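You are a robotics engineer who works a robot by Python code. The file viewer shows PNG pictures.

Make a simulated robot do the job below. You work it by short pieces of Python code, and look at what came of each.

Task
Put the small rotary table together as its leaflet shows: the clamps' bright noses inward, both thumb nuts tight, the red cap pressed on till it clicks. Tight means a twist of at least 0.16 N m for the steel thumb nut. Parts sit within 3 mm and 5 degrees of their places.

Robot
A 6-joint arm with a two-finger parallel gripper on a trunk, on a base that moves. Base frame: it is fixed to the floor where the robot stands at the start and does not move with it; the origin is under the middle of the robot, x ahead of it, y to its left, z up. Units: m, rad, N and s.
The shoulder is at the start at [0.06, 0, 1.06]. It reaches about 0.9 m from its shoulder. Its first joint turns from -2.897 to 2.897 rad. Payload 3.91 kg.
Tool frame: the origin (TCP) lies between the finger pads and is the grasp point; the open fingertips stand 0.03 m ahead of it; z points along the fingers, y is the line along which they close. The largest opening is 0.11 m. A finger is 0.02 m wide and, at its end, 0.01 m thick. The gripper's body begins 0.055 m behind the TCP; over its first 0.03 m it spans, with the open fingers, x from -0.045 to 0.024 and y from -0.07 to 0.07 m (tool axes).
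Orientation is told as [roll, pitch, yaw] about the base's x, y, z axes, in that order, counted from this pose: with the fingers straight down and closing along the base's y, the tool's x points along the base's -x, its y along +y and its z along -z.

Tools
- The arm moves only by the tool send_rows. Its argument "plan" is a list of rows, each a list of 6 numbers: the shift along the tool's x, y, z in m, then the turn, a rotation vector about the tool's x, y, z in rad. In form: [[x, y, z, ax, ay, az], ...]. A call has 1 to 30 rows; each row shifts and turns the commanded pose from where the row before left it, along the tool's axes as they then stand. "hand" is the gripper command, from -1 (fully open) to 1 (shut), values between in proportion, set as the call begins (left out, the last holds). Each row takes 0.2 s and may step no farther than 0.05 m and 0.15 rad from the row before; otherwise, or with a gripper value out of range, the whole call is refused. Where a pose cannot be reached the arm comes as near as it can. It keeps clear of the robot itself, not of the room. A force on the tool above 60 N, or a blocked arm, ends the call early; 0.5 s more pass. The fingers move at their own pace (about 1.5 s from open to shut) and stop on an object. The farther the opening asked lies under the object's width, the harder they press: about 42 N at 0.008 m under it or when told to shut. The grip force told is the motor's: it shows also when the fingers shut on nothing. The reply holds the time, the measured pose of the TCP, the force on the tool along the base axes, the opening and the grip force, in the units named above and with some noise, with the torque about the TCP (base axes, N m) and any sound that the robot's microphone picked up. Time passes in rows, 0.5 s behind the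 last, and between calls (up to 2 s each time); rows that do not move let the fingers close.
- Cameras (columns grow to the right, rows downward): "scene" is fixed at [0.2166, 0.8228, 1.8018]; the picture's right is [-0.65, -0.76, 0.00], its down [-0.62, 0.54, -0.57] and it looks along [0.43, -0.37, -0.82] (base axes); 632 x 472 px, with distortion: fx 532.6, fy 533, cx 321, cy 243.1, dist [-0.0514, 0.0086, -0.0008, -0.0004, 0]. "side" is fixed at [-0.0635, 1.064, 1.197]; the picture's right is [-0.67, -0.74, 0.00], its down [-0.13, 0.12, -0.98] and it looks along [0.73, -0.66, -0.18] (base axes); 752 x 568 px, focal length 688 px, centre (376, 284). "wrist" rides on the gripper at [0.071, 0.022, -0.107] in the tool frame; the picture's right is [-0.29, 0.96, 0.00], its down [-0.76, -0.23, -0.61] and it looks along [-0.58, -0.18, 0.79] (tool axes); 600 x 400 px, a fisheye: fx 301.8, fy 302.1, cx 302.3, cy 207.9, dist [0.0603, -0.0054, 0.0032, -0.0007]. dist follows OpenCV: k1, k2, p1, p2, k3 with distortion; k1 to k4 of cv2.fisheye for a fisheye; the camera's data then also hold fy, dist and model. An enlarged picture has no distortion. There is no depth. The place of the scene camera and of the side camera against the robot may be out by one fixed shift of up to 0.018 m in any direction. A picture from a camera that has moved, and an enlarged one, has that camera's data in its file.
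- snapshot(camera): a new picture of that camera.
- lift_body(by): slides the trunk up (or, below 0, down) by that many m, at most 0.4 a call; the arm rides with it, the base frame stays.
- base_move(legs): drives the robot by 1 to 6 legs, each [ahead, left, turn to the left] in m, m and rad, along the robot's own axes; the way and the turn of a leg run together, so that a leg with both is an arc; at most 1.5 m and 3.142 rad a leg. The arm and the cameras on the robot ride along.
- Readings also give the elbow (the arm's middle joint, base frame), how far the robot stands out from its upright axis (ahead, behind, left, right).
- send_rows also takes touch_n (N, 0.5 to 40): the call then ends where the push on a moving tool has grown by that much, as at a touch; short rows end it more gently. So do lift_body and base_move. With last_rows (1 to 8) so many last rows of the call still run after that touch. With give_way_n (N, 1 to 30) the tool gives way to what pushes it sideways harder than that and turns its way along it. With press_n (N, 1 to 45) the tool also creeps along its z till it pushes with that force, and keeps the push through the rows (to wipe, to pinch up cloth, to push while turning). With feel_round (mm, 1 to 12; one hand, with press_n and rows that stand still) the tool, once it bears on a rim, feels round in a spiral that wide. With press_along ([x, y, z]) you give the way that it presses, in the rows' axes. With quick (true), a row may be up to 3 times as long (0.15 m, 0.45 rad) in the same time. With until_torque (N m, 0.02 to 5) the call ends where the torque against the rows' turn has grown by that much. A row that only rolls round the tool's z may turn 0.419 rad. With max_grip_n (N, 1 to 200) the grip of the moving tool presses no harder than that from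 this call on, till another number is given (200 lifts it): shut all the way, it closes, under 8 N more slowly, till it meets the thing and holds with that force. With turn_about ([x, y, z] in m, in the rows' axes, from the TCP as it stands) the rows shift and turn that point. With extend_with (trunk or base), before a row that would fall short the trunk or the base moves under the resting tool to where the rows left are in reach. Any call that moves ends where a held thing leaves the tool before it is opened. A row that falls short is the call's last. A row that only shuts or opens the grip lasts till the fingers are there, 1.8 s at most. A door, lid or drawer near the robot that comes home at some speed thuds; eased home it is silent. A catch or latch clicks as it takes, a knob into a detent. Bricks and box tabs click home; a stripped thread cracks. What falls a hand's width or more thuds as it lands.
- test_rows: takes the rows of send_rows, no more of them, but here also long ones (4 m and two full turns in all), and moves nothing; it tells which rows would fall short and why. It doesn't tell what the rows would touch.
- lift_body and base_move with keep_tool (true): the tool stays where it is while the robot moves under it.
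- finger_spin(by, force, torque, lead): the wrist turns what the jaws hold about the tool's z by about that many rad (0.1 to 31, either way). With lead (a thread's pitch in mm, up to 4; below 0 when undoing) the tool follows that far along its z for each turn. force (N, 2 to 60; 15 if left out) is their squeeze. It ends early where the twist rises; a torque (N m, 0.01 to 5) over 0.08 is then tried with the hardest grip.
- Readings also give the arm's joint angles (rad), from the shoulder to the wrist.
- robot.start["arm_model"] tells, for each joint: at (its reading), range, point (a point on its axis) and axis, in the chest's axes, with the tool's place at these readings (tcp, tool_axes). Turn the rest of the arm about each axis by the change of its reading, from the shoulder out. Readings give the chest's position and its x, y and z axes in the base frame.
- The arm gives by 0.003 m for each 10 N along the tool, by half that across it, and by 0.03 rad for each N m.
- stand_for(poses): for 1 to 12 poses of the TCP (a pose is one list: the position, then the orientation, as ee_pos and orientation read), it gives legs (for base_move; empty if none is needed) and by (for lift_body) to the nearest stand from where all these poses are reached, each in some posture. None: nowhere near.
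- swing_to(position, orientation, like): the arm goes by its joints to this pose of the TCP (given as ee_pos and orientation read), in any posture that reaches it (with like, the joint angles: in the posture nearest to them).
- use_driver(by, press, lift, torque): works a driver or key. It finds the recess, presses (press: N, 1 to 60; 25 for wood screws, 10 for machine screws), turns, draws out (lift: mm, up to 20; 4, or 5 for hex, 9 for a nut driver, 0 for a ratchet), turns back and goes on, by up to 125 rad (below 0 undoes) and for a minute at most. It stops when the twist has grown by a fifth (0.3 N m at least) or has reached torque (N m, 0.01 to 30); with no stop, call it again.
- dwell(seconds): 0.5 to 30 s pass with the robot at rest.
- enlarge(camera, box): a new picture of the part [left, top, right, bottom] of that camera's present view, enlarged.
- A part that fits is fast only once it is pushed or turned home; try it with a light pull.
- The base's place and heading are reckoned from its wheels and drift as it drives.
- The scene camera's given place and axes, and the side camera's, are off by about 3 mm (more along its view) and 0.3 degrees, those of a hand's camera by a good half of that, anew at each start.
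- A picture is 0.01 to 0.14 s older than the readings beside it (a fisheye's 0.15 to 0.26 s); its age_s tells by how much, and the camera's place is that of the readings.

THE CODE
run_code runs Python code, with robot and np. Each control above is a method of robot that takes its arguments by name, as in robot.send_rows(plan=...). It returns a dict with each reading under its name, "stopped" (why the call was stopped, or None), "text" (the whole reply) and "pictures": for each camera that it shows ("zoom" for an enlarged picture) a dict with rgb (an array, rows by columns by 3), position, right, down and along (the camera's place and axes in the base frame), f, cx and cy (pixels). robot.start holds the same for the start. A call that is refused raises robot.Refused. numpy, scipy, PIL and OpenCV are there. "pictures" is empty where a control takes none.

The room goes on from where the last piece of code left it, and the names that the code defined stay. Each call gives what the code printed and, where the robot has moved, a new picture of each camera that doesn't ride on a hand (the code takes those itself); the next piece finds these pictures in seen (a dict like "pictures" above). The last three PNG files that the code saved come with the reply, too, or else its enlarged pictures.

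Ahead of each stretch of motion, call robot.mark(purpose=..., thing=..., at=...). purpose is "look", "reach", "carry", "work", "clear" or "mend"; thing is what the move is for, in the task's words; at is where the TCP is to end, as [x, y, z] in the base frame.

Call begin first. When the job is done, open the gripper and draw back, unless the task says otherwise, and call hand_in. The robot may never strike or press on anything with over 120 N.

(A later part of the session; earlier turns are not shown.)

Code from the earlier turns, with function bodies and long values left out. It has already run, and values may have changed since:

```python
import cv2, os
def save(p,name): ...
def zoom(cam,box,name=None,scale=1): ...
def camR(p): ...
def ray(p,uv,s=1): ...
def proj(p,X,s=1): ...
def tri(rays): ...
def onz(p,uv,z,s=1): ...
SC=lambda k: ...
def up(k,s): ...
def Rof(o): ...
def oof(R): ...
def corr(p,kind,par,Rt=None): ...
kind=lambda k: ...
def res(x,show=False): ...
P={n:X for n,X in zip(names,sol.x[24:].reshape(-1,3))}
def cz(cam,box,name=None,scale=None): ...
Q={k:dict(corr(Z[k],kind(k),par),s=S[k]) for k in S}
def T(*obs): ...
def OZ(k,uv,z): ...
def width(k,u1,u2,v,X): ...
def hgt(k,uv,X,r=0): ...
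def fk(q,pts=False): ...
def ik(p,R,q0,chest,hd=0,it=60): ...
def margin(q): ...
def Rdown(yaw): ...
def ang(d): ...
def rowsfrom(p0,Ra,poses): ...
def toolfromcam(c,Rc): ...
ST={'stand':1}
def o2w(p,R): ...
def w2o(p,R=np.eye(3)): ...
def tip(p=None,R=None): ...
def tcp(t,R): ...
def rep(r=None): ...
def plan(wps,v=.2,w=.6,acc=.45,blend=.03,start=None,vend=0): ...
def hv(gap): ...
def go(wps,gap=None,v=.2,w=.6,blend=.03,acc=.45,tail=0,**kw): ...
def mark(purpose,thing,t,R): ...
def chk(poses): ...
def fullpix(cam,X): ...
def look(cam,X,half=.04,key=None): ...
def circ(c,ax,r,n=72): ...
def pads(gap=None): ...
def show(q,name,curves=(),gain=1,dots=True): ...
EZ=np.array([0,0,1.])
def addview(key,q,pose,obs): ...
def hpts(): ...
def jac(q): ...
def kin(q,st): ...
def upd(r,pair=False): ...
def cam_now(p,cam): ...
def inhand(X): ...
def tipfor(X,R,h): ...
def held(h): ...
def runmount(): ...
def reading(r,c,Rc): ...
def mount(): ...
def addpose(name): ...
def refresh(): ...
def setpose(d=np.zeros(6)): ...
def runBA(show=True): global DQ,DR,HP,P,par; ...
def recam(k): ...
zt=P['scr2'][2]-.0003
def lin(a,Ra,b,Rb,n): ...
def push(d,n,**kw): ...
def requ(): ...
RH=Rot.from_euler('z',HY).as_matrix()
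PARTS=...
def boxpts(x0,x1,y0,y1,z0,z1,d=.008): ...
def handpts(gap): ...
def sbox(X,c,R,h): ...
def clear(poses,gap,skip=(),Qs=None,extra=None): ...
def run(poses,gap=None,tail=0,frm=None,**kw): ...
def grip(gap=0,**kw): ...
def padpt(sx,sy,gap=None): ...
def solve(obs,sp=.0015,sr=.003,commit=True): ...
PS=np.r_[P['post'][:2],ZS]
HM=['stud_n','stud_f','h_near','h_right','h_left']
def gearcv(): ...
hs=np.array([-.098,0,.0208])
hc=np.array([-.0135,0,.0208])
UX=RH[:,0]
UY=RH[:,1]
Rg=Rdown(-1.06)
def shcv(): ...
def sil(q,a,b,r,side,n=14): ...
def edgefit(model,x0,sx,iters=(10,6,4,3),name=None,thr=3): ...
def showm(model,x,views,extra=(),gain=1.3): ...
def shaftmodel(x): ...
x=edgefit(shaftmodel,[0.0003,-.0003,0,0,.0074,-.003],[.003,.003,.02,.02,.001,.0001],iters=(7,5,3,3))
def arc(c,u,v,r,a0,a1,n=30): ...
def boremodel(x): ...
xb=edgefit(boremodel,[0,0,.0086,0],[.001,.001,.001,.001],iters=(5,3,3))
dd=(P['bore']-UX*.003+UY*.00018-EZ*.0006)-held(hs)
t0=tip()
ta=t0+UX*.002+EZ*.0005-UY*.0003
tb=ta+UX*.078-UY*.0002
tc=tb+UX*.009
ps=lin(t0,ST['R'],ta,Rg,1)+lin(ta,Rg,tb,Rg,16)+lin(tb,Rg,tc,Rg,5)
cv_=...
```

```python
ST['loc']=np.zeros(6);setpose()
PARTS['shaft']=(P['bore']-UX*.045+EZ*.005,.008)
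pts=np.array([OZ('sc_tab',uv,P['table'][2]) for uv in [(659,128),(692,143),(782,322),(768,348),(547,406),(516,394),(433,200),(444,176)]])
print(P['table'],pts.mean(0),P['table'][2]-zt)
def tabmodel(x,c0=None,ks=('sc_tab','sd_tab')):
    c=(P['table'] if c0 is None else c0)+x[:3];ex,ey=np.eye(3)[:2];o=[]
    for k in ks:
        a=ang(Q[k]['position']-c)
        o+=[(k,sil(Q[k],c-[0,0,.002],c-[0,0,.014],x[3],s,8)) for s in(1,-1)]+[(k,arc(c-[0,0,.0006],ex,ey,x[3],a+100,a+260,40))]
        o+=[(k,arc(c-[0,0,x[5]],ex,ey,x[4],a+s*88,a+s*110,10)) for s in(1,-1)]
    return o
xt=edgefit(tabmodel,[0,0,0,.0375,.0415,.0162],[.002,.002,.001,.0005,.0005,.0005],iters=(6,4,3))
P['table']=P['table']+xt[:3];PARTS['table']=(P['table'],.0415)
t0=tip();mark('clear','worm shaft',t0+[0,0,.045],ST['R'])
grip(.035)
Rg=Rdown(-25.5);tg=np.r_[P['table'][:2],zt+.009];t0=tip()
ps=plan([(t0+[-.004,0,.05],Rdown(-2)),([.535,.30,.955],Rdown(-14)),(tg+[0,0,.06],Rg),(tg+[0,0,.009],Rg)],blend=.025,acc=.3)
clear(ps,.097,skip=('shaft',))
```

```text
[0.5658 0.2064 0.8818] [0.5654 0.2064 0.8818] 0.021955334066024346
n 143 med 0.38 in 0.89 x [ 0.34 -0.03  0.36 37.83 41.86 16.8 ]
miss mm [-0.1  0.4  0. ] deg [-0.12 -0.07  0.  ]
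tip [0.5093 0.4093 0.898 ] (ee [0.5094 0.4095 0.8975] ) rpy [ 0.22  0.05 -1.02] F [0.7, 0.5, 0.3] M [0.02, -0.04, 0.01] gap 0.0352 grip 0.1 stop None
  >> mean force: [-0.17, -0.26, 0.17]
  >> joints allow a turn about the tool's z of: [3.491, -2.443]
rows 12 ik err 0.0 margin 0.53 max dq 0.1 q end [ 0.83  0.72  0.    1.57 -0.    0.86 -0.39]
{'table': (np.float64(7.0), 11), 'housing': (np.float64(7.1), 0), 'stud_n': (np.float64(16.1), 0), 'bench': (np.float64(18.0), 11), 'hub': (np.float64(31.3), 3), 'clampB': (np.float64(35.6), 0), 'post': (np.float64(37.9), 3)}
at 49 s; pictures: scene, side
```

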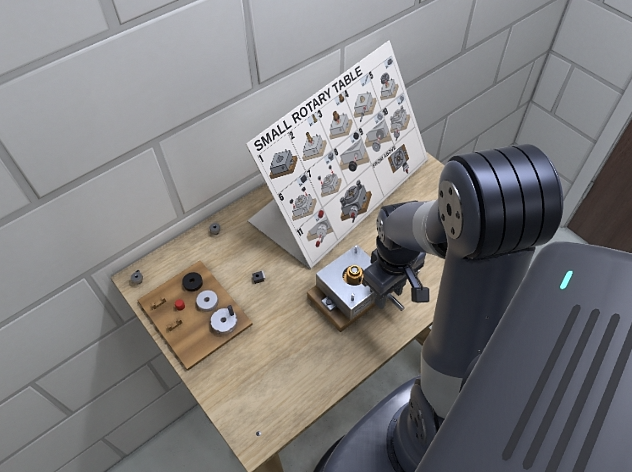

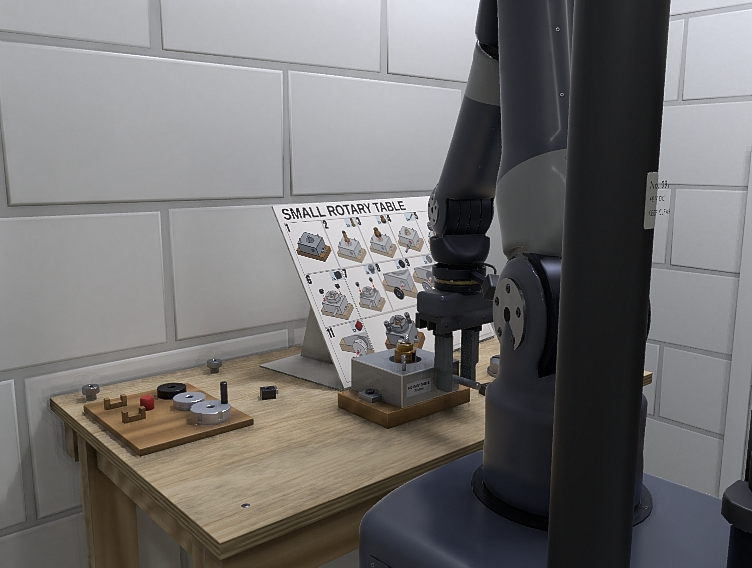

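```python
tg=np.r_[P['table'][:2],zt+.009]
mark('reach','slotted table',tg,Rg)
run(ps,gap=.097,tail=1);print(tg)
ex_,ey_=np.eye(3)[:2]
def tabcv(c,kw): 
    return [circ(c,EZ,.0378),circ(c-[0,0,.0165],EZ,.0418)]+[np.array([c+r*np.array([np.cos(a),np.sin(a),0]) for r in(.02,.0378)]) for a in np.radians(kw+45+90*np.arange(4))]+pads()
show(look('wrist',P['table'],.065,'b'),'z1.png',tabcv(P['table'],-115.5),gain=1.3)
show(look('side',PS+[0,0,-.012],.03,'a'),'z2.png',[circ(np.r_[PS[:2],.9392],EZ,.0147),circ(PS,EZ,.0101)],gain=1.3)
show(look('scene',PS+[-.02,0,-.02],.06,'c'),'z3.png',[circ(np.r_[PS[:2],.9392],EZ,.0147),circ(PS,EZ,.0101)],gain=1.3)
```

```text
miss mm [ 3.2  0.2 -1.1] deg [-0.   -0.18  0.29]
tip [0.5693 0.2065 0.8768] (ee [0.569  0.2059 0.8764] ) rpy [  0.03  -0.06 -25.4 ] F [-1.4, -0.2, -0.3] M [0.02, 0.0, 0.01] gap 0.0968 grip 0.1 stop None
  >> joints allow a turn about the tool's z of: [3.316, -2.618]
[0.5661 0.2063 0.8689]
at 52 s; pictures: scene, side, z1.png, z2.png, z3.png
```

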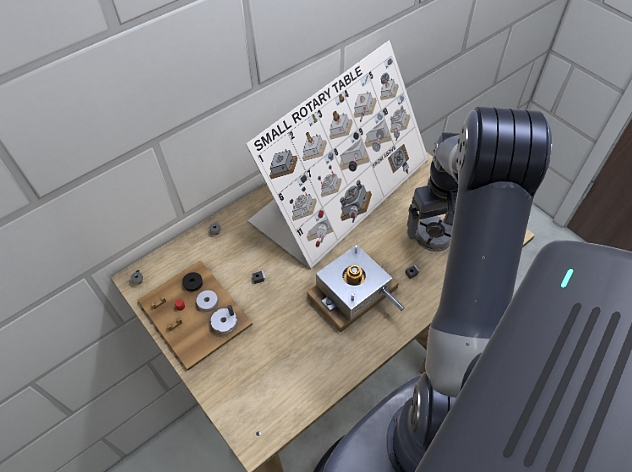

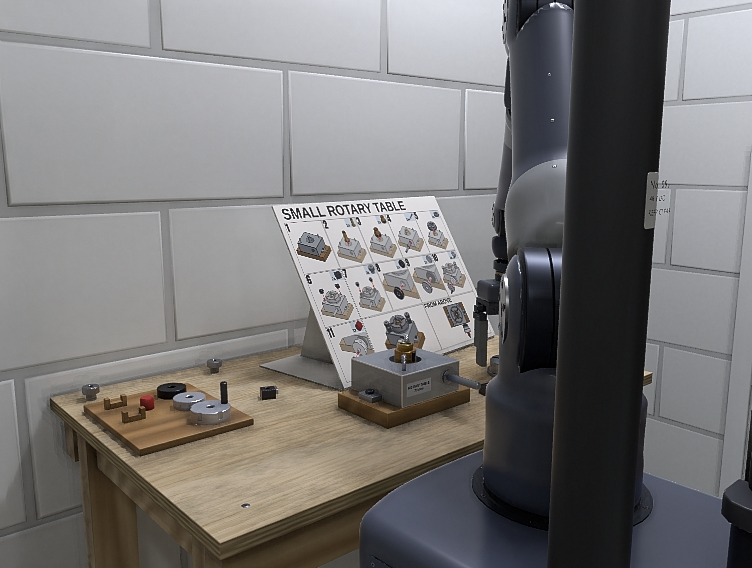

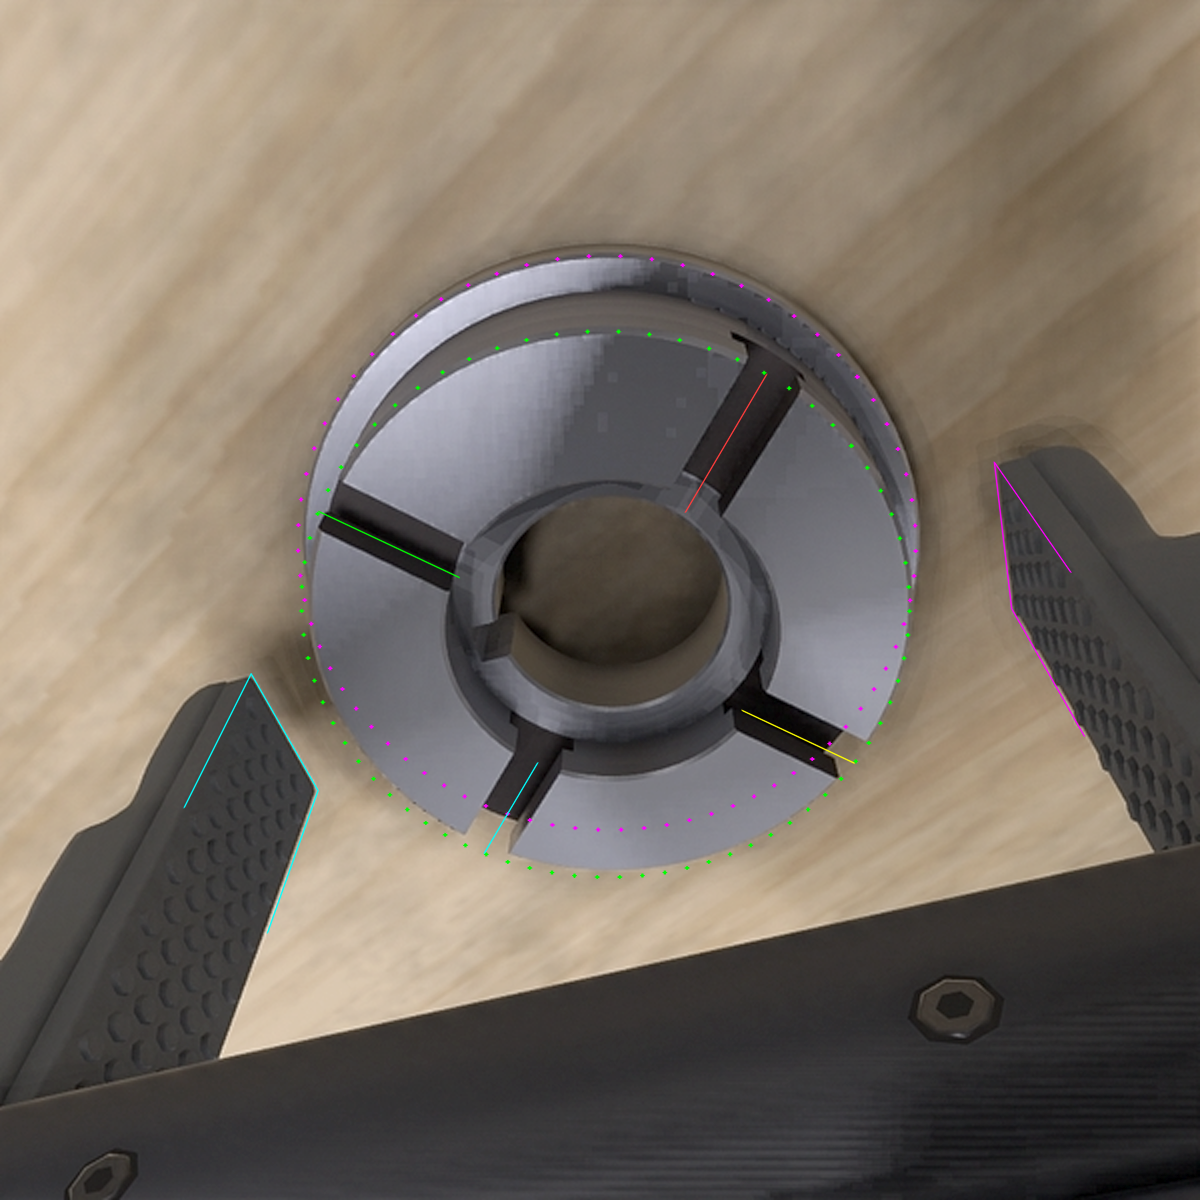

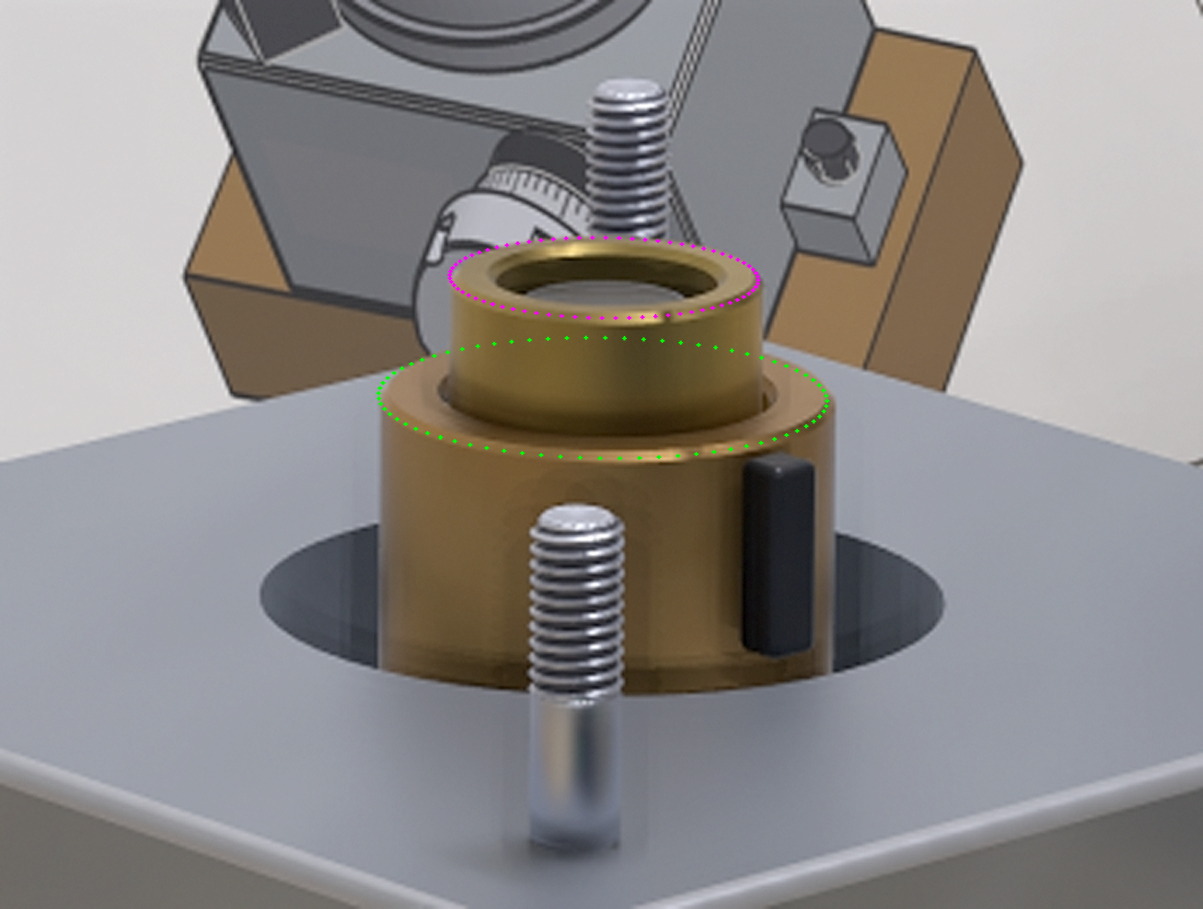

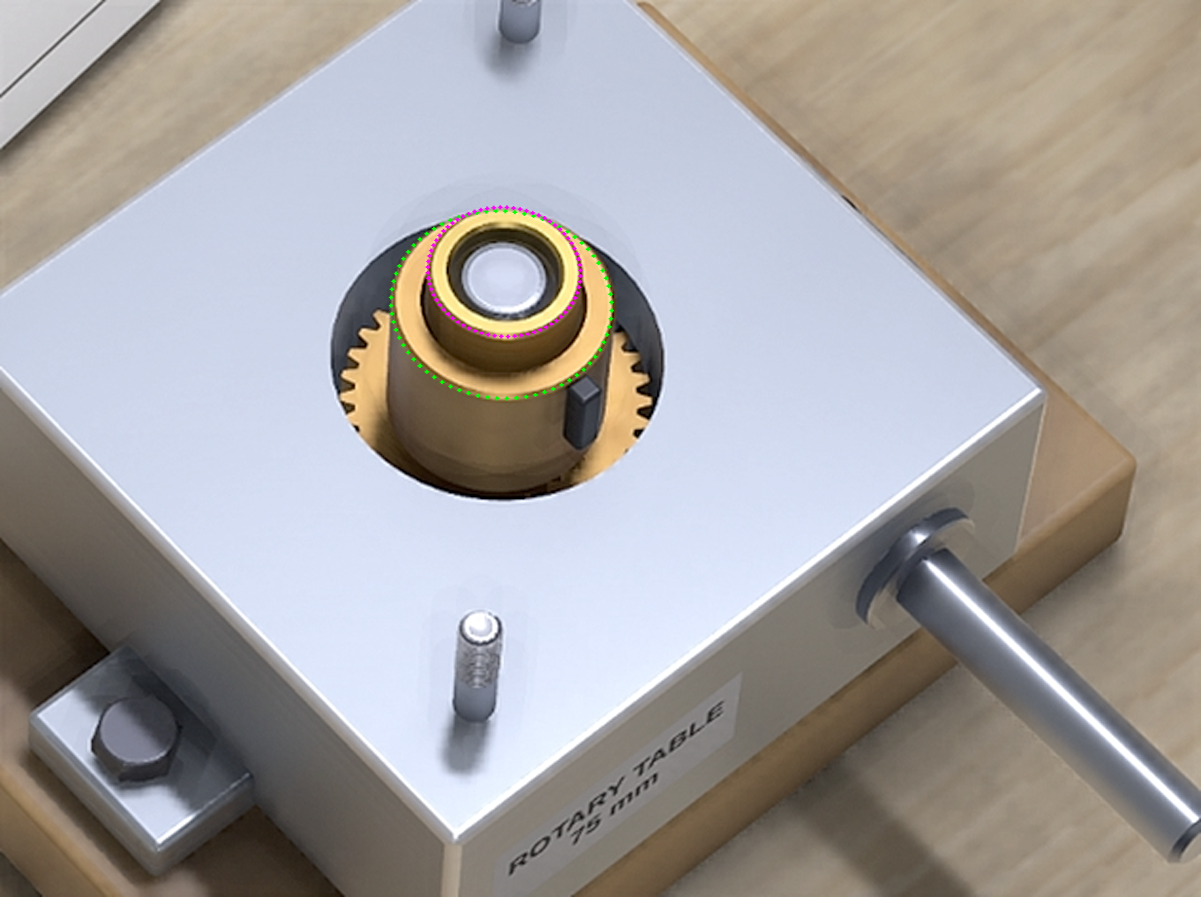

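```python
def shift(q0,q1,box=None):
    g0=cv2.cvtColor(q0['rgb'],cv2.COLOR_RGB2GRAY).astype(np.float32);g1=cv2.cvtColor(q1['rgb'],cv2.COLOR_RGB2GRAY).astype(np.float32)
    if box: g0=g0[box[1]:box[3],box[0]:box[2]];g1=g1[box[1]:box[3],box[0]:box[2]]
    return np.array(cv2.phaseCorrelate(g0,g1,cv2.createHanningWindow(g0.shape[::-1],cv2.CV_32F))[0])
bx=[240,130,380,270]
a0=robot.enlarge(camera='wrist',box=bx)['pictures']['zoom']
r=robot.dwell(seconds=1.0)
a1=robot.enlarge(camera='wrist',box=bx)['pictures']['zoom']
print(shift(a0,a1,(100,50,500,450))/a0['f']*165,'mm');upd(r);rep()
```

```text
[-1.0876  0.1541] mm
tip [0.5694 0.2065 0.8767] (ee [0.569  0.2059 0.8764] ) rpy [  0.08  -0.16 -25.21] F [-1.3, 0.5, -0.4] M [0.02, -0.02, 0.03] gap 0.0968 grip 0.2 stop None
  >> mean force: [0.1, 0.0, 0.03]
at 53 s; pictures: scene, side, 153_zoom.png, 155_zoom.png
```

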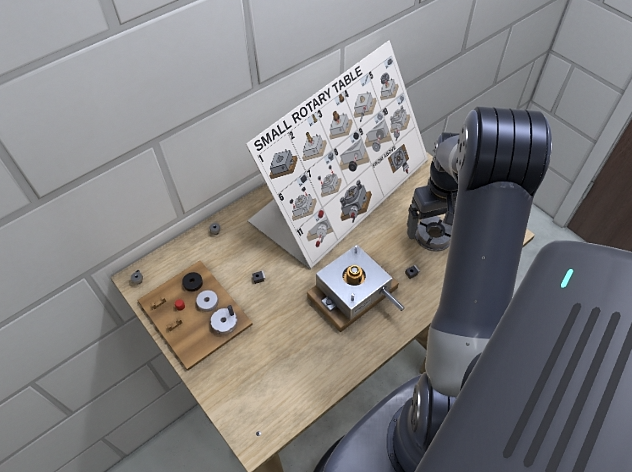

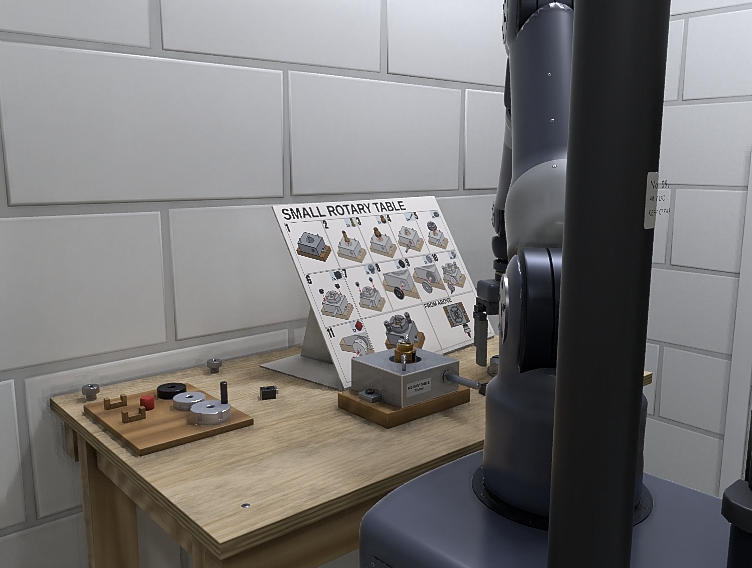

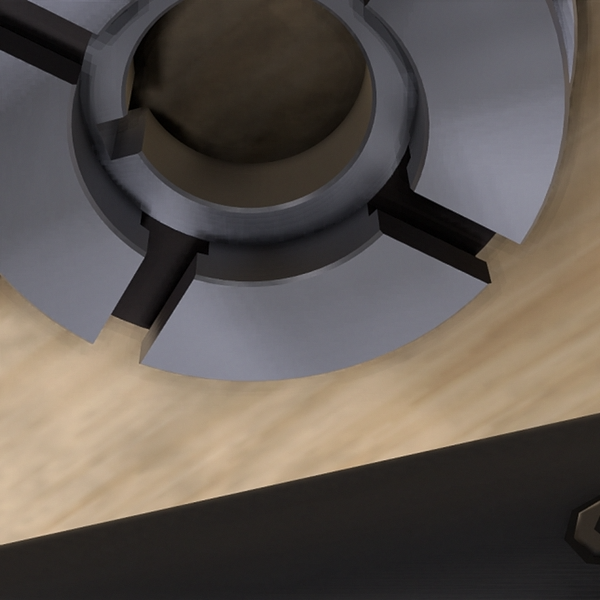

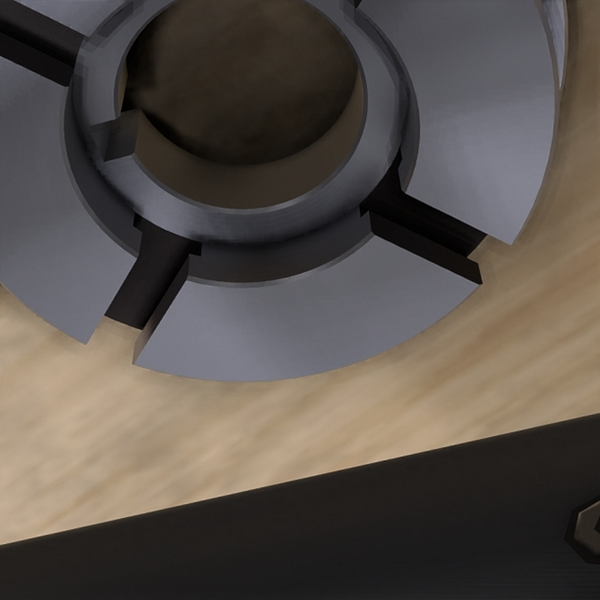

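```python
r=robot.dwell(seconds=.5)
a2=robot.enlarge(camera='wrist',box=bx)['pictures']['zoom']
print(shift(a1,a2,(100,50,500,450))/a0['f']*165,'mm');upd(r);rep();print(r['text'])
show(look('wrist',P['table'],.055,'b'),'z1.png',tabcv(P['table'],-115.5),gain=1.3)
```

```text
[-0.0006  0.0101] mm
tip [0.5694 0.2065 0.8767] (ee [0.569  0.2059 0.8764] ) rpy [  0.08  -0.16 -25.21] F [0.7, -0.2, -0.5] M [-0.02, 0.03, 0.0] gap 0.0968 grip 0.1 stop None
  >> mean force: [-0.13, -0.19, 0.25]
t: 53.8
ee_pos: [0.5727, 0.2055, 0.9069]
orientation: [0.0, -0.005, -0.437]
wrist_force: [0.7, -0.2, -0.5]
mean force: [-0.13, -0.19, 0.25]
torque: [-0.02, 0.03, 0.0]
finger_gap: 0.0968
grasp_force: 0.1
joint angles: [0.827, 0.717, 0.0, 1.559, 0.002, 0.86, -0.391]
elbow: [0.4105, 0.3809, 1.3545]
trunk travel left (down, up): [-0.5, 0.09]
robot x, y, heading: [0.206, 0.5417, 0.0]
stands out: [0.425, 0.296, 0.296, 0.397]
chest position: [0.2066, 0.5406, 1.0586]
chest axes: [[1.0, 0.0006, -0.0005], [-0.0006, 1.0, 0.0004], [0.0005, -0.0004, 1.0]]
at 54 s; pictures: scene, side, z1.png
```

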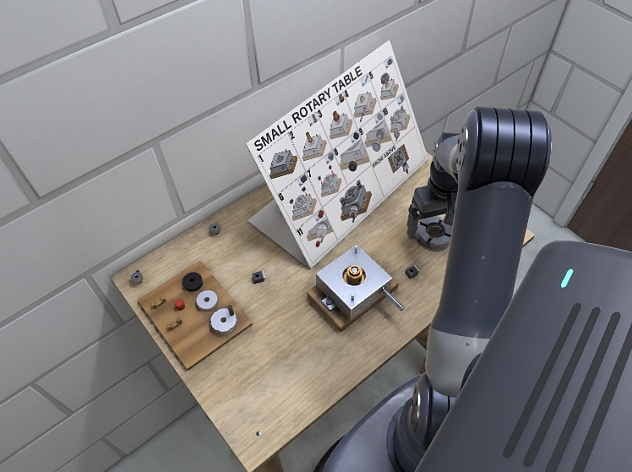

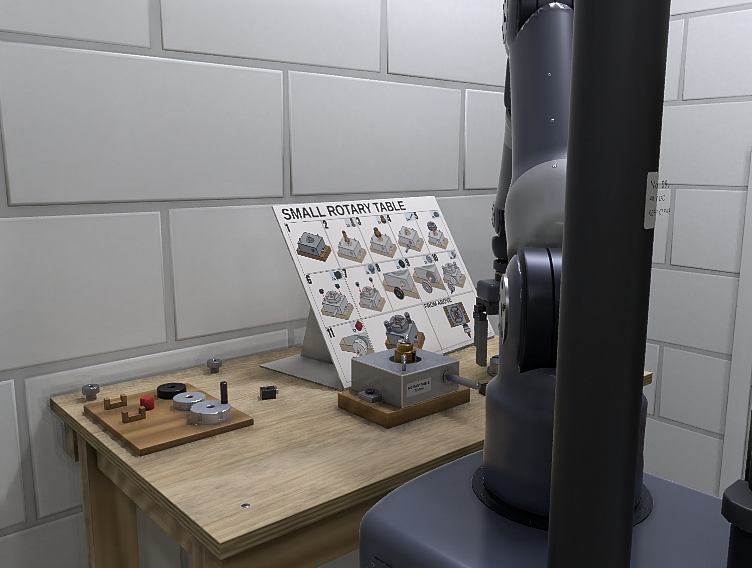

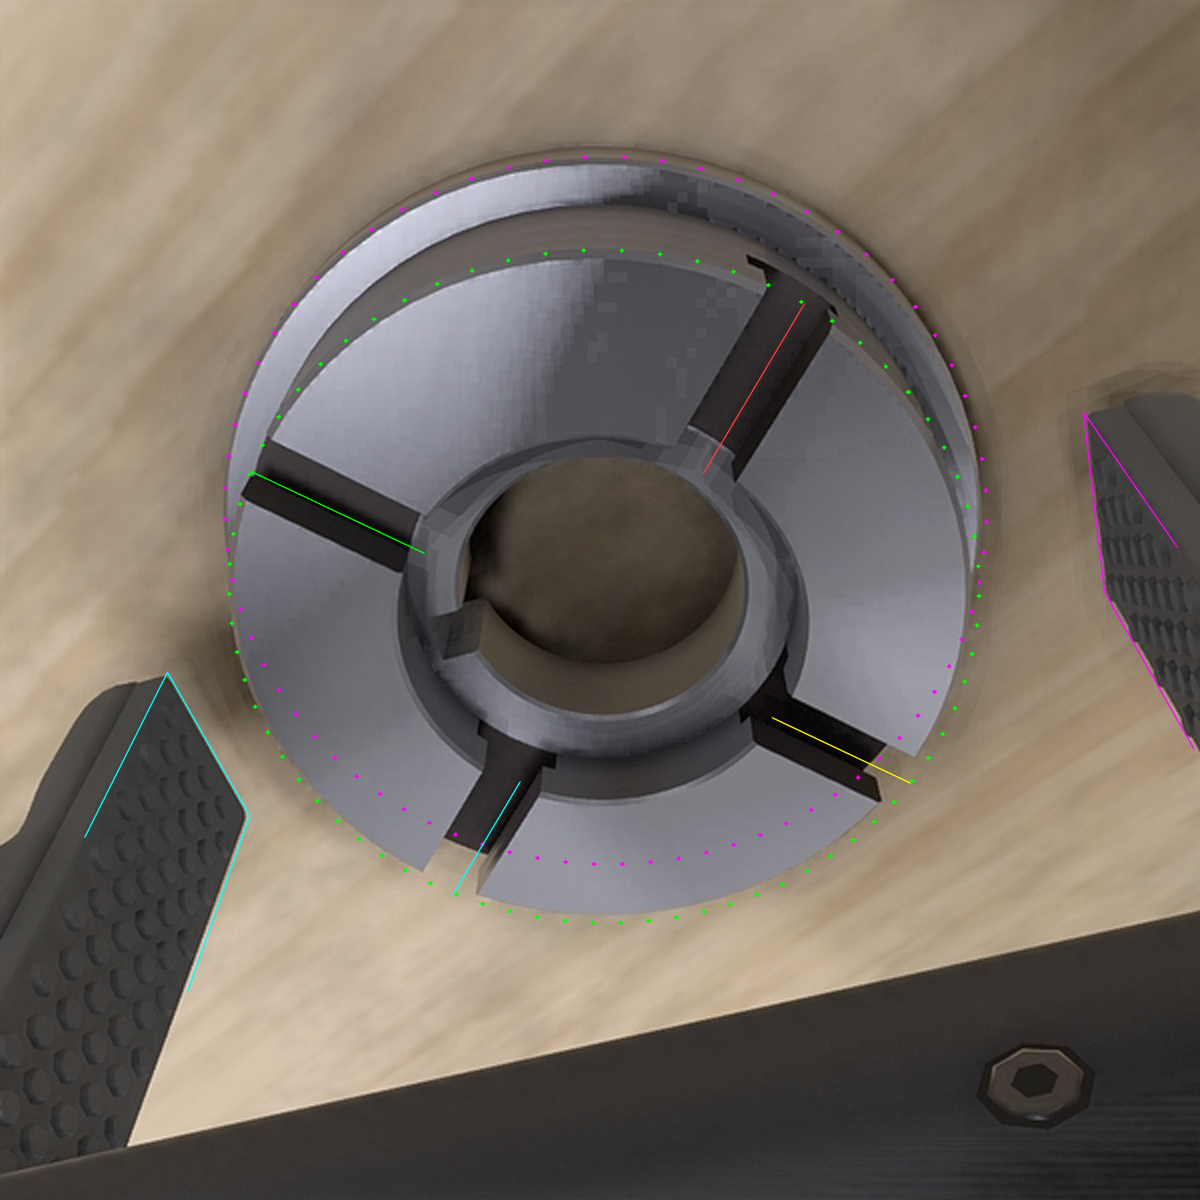

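```python
solve([('b','W',P['table']+.0372*np.array([np.cos(a),np.sin(a),0]),uv,3) for a,uv in zip(np.radians(-115.5+45+90*np.arange(4)),[(451,882),(899,778),(798,309),(257,475)])],sp=.001)
go([(tg,Rg)],v=.05,tail=1)
grip(0)
print(inhand(P['table']))
show(look('wrist',P['table'],.055,'b'),'z1.png',tabcv(P['table'],-115.5),gain=1.3)
```

```text
d mm/mrad [-0.   0.4  0.9 -0.2 -0.4  1.2] res [ 0.8  1.3  0.6 -0.  -0.6  0.1 -0.4 -1. ] sd [0.3 0.3 0.6 3.  3.  2.9]
tip [0.5694 0.2069 0.8777] rpy [  0.08  -0.19 -25.14] loc [-0.   0.4  0.9 -0.2 -0.4  1.2]
miss mm [ 0.2 -1.   1.1] deg [-0.04 -0.2  -0.23]
tip [0.5662 0.2057 0.8696] (ee [0.5659 0.2055 0.8698] ) rpy [  0.02  -0.07 -25.58] F [0.5, 0.6, -0.6] M [-0.01, -0.01, 0.02] gap 0.0968 grip 0.0 stop None
  >> joints allow a turn about the tool's z of: [3.316, -2.618]
miss mm [0.3 0.2 1.2] deg [-0.08  0.24 -0.16]
tip [0.5664 0.2058 0.8704] (ee [0.5658 0.2063 0.8705] ) rpy [ -0.04  -0.01 -25.63] F [-1.3, 0.3, 0.4] M [-0.14, 0.12, -0.02] gap 0.0754 grip 41.7 stop None
  >> mean force: [-0.57, 0.54, 0.11]
  >> joints allow a turn about the tool's z of: [3.316, -2.618]
[0.0005 0.0003 0.0182]
at 56 s; pictures: scene, side, z1.png
```

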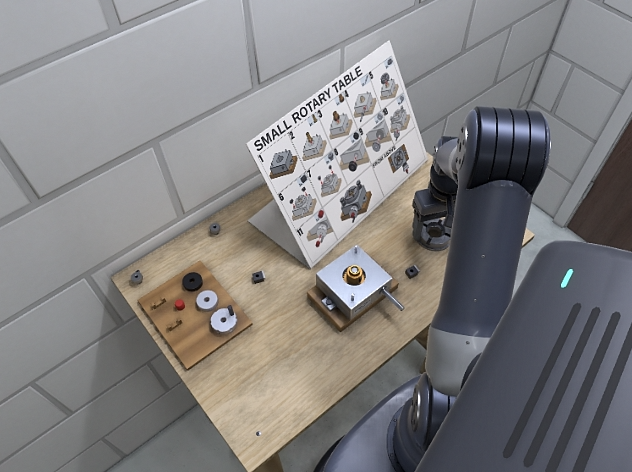

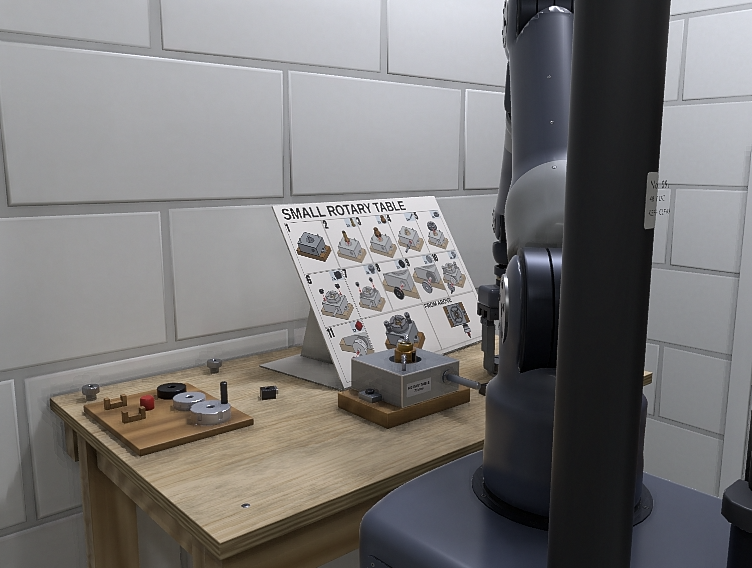

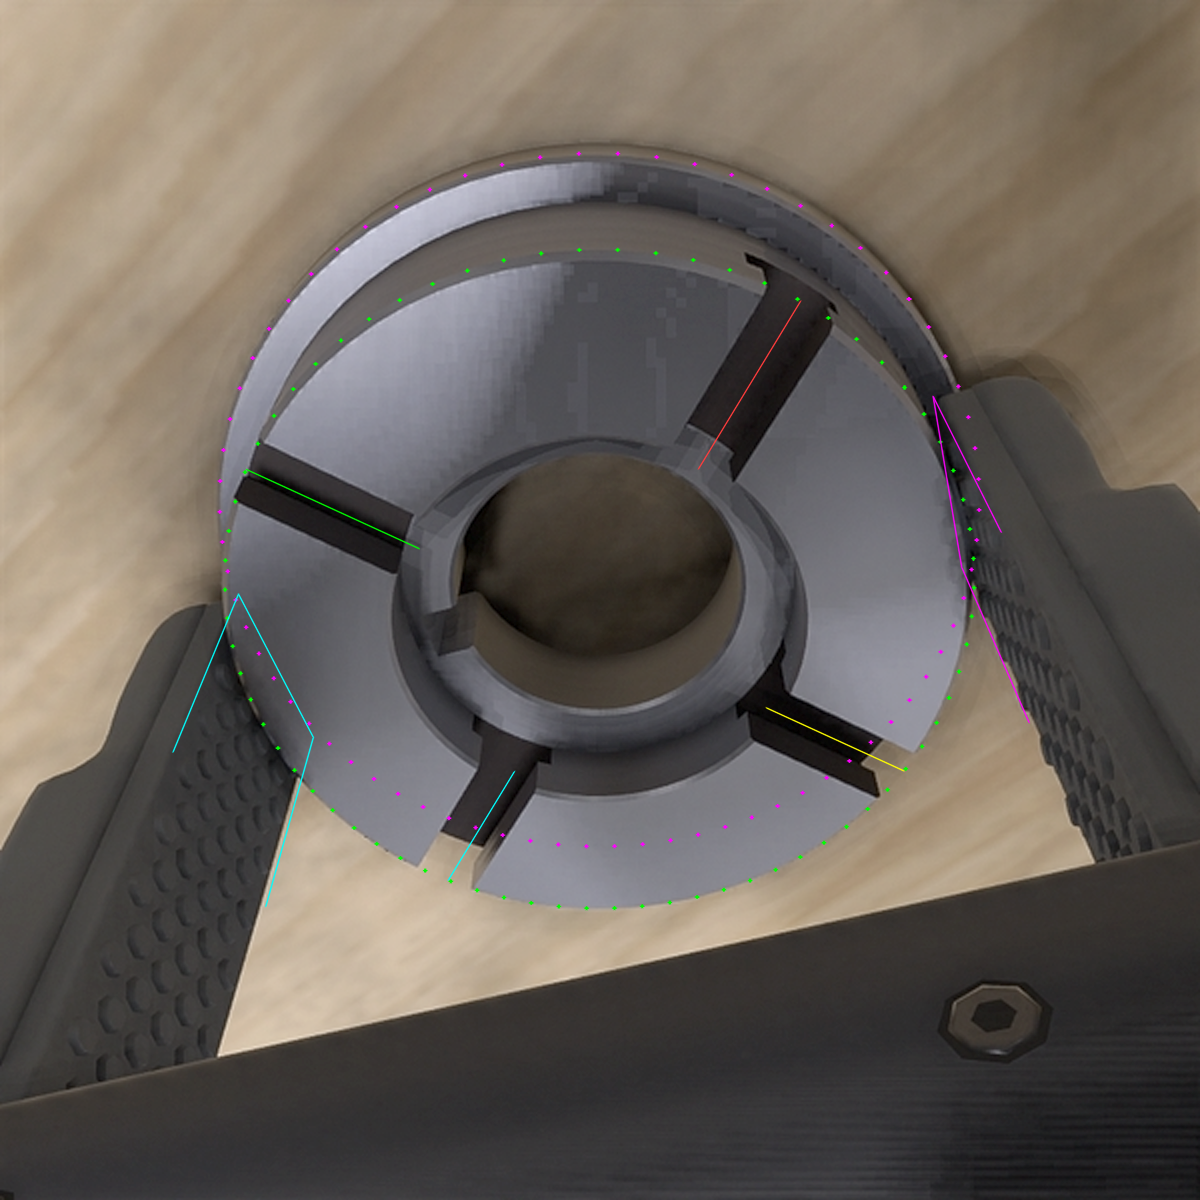

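```python
ht=np.array([.0001,.0001,.0182]);hb=ht+[0,0,.0223];PARTS.pop('table')
HUB=np.r_[PS[:2]+[-.0001,-.0001],.9392]
Rg=Rdown(-90.6);t0=tip();t1=tipfor(np.r_[HUB[:2],.9525],Rg,hb)
ps=plan([(t0+[0,0,.05],Rdown(-27)),([.57,.29,.985],Rdown(-55)),(t1+[0,-.005,.022],Rdown(-89)),(t1,Rg)],blend=.03,acc=.3,v=.17)
clear(ps,.075,extra=np.vstack([circ(hb,EZ,r,24) for r in(.042,.03)]))
mark('carry','slotted table',tipfor(np.r_[HUB[:2],.9246],Rg,hb),Rg)
ST['loc']=np.zeros(6)
run(ps,tail=4);print(held(hb)-HUB)
def tcv(): return tabcv(held(ht),np.degrees(oof(ST['R'])[2])-89.9)+[circ(HUB,EZ,.0147),circ(PS,EZ,.0101)]+[P[n] for n in HM]
show(look('side',PS+[0,0,.008],.045,'a'),'z1.png',tcv(),gain=1.3)
show(look('scene',PS+[0,0,.015],.06,'c'),'z2.png',tcv(),gain=1.3)
show(look('wrist',PS+[0,0,-.005],.085,'b'),'z3.png',tcv(),gain=1.1)
```

```text
rows 14 ik err 0.0 margin 0.75 max dq 0.19 q end [ 0.32  0.28  0.    1.9  -0.    0.95  1.26]
{'bench': (np.float64(5.7), 0), 'stud_n': (np.float64(10.3), 13), 'stud_f': (np.float64(11.7), 13), 'hub': (np.float64(16.5), 13), 'post': (np.float64(20.4), 13), 'housing': (np.float64(27.8), 13)}
miss mm [ 1.4 -0.9 -1.6] deg [-0.16  0.1   0.01]
tip [0.5794 0.4352 0.9614] (ee [0.5793 0.435  0.9607] ) rpy [ -0.06  -0.1  -90.59] F [0.1, 0.4, -5.4] M [-0.03, 0.01, 0.01] gap 0.0754 grip 41.6 stop None
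  >> mean force: [0.06, -0.45, -5.54]
  >> joints allow a turn about the tool's z of: [1.745, -4.189]
[ 0.0013 -0.001   0.0117]
at 60 s; pictures: scene, side, z1.png, z2.png, z3.png
```

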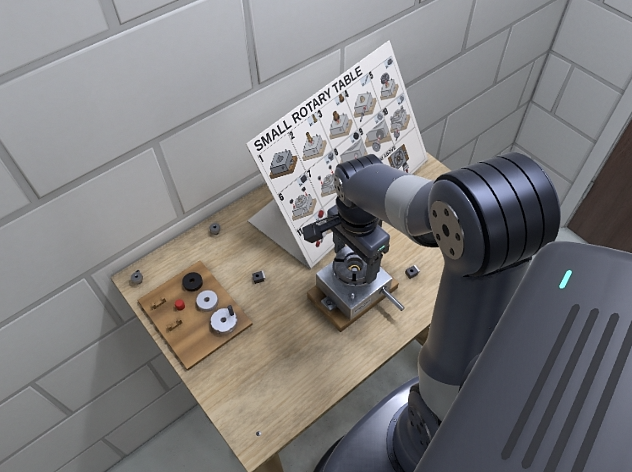

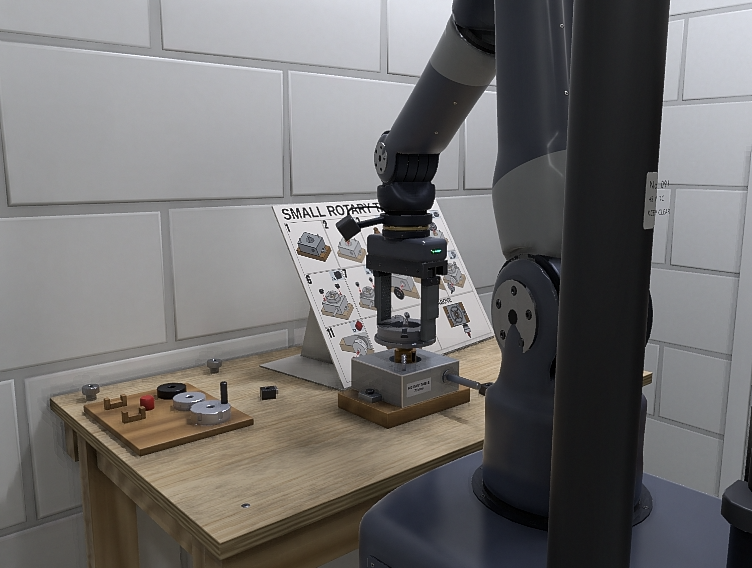

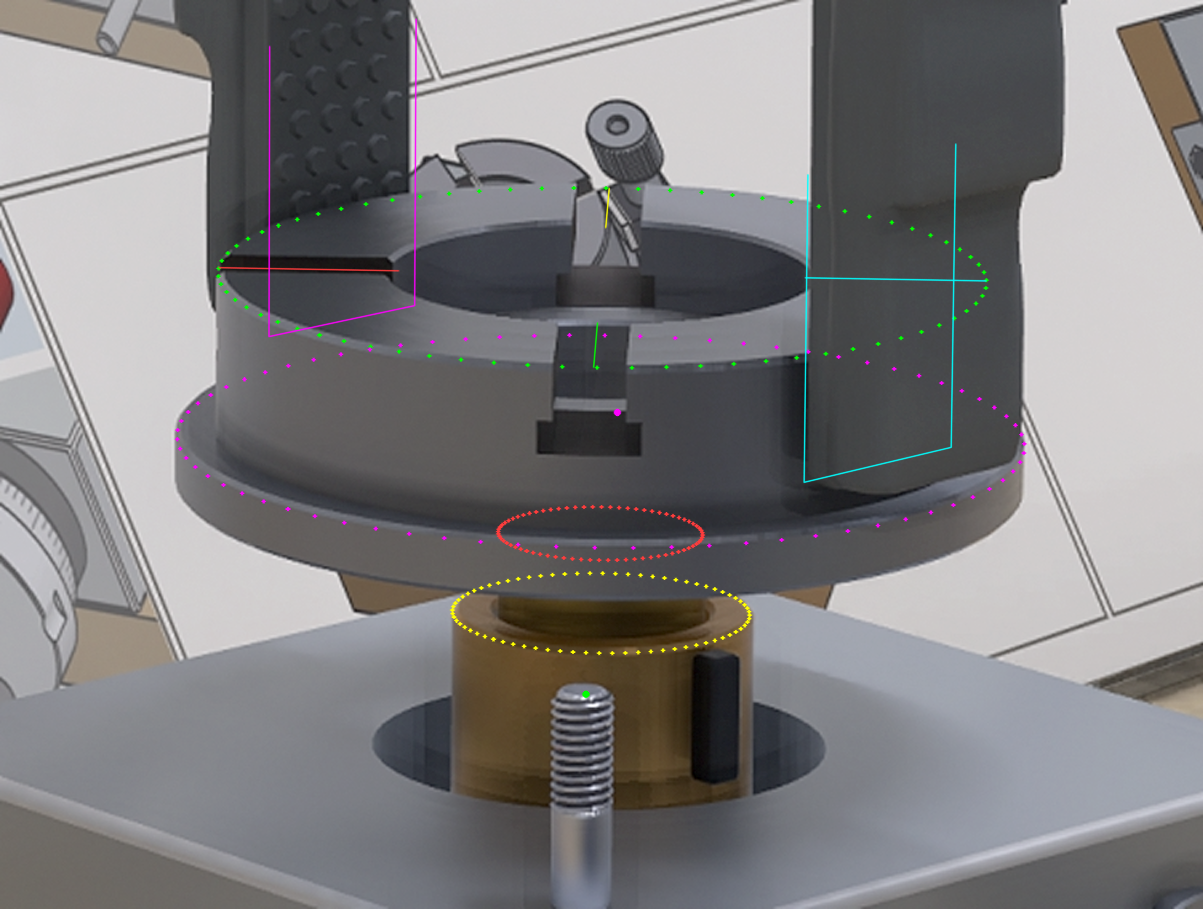

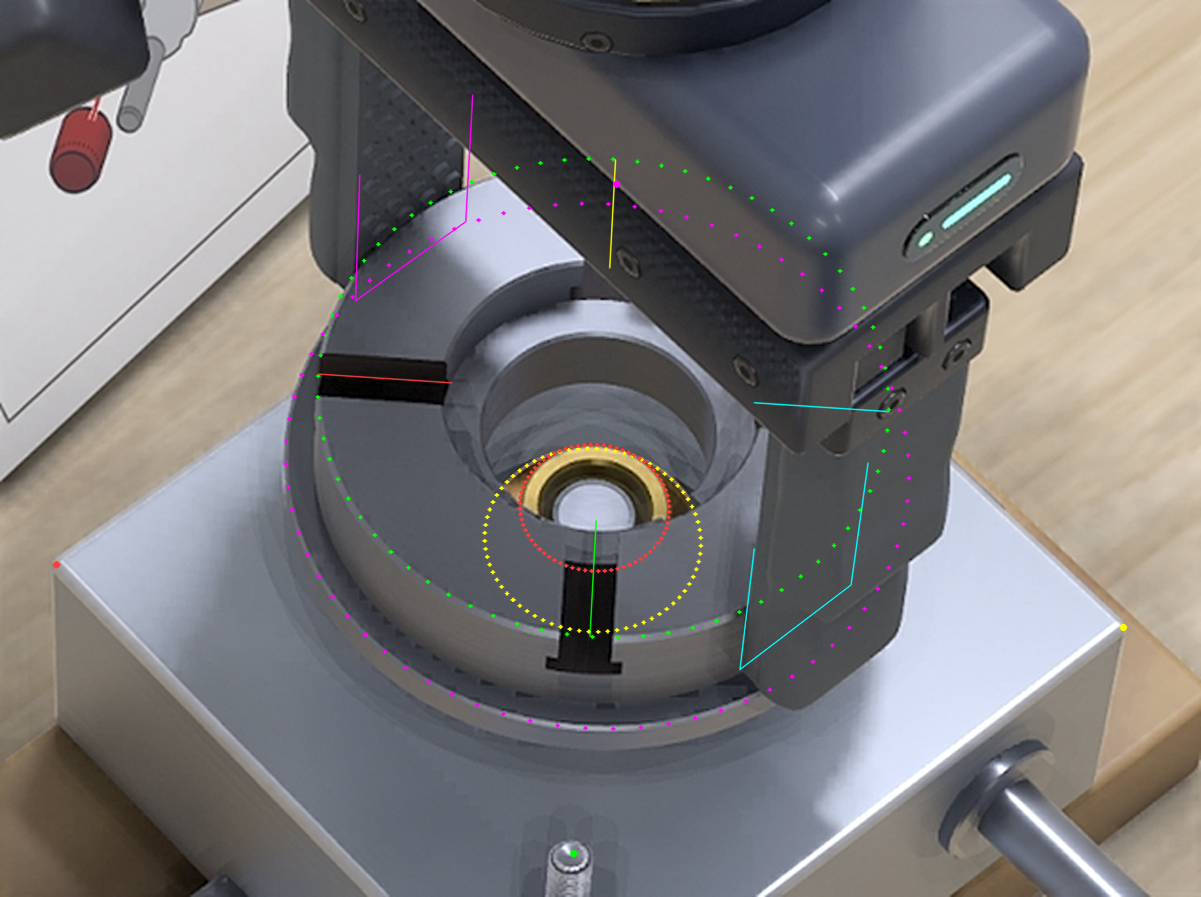

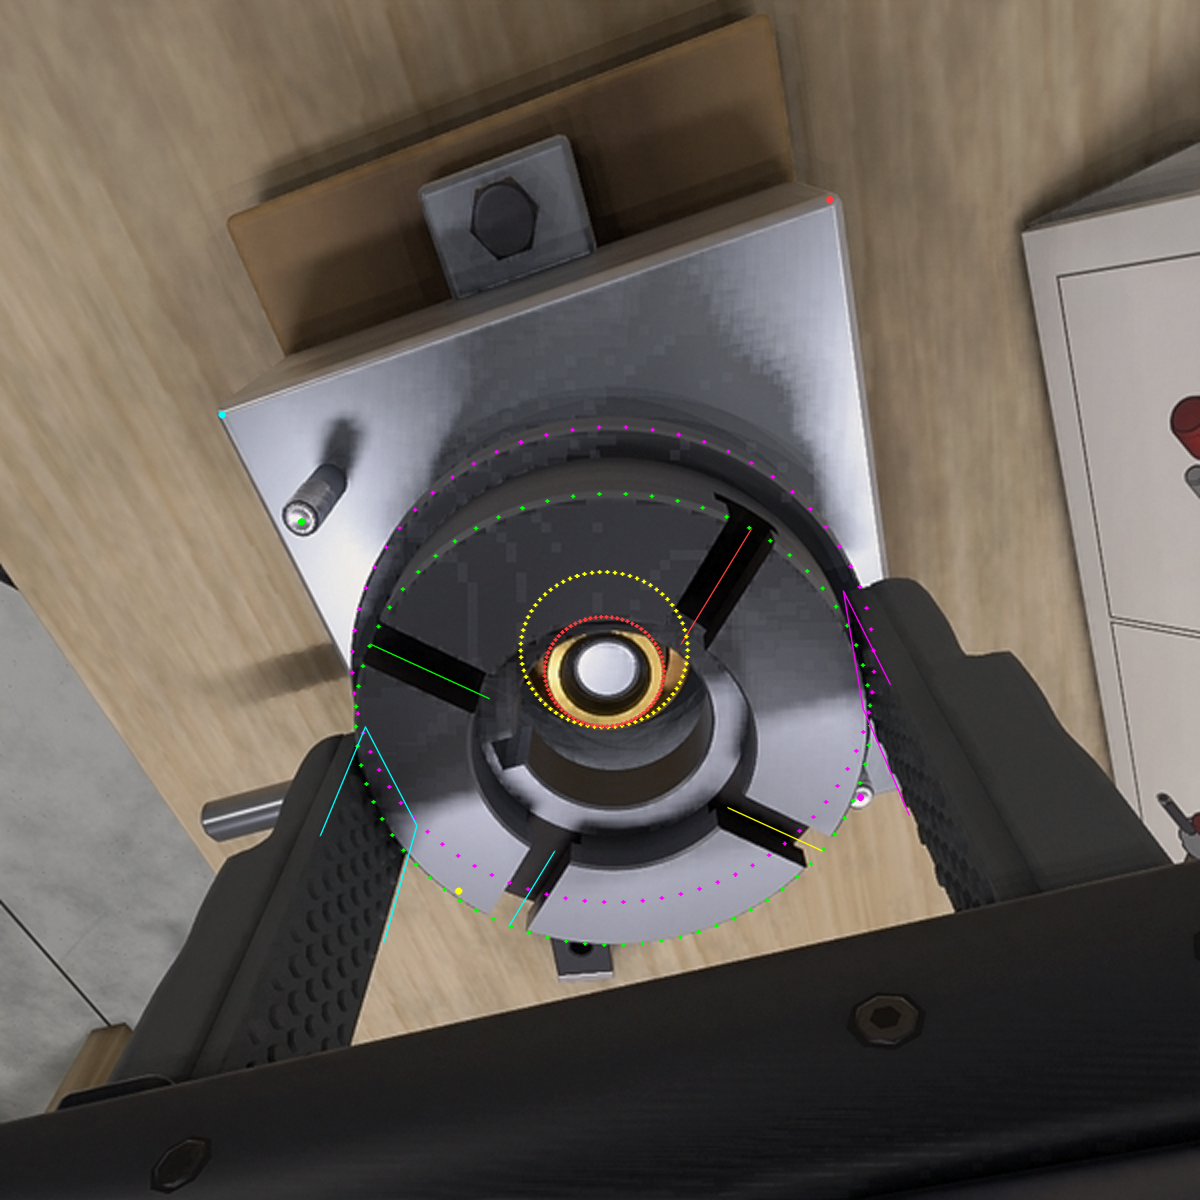

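```python
ST['p']=ST['p']+[.00015,.00015,0];ST['loc']=np.r_[.00015,.00015,0,0,0,0]
Rg=Rdown(-90.5)
t1=tipfor(np.r_[HUB[:2],.9425],Rg,hb);t2=tipfor(np.r_[HUB[:2],.9215],Rg,hb)
ps=lin(tip(),ST['R'],t1,Rg,3)+lin(t1,Rg,t2,Rg,10)
run(ps,touch_n=9);print(held(hb)-np.r_[HUB[:2],.9246])
```

```text
miss mm [-0.6  0.7 16.5] deg [-0.18  0.16 -0.09]
tip [0.5774 0.4368 0.9485] (ee [0.5776 0.437  0.9487] ) rpy [ -0.05  -0.06 -90.53] F [0.0, -0.9, -4.1] M [0.0, 0.0, -0.02] gap 0.0754 grip 41.5 stop stopped in row 9: the force on the tool changed by as much as was asked; the commanded pose now lies on the row's line, as far along as the tool got
  >> joints allow a turn about the tool's z of: [1.745, -4.189]
  >> stopped in row 9: the force on the tool changed by as much as was asked; the commanded pose now lies on the row's line, as far along as the tool got
[-0.0006  0.0007  0.0134]
at 62 s; pictures: scene, side
```

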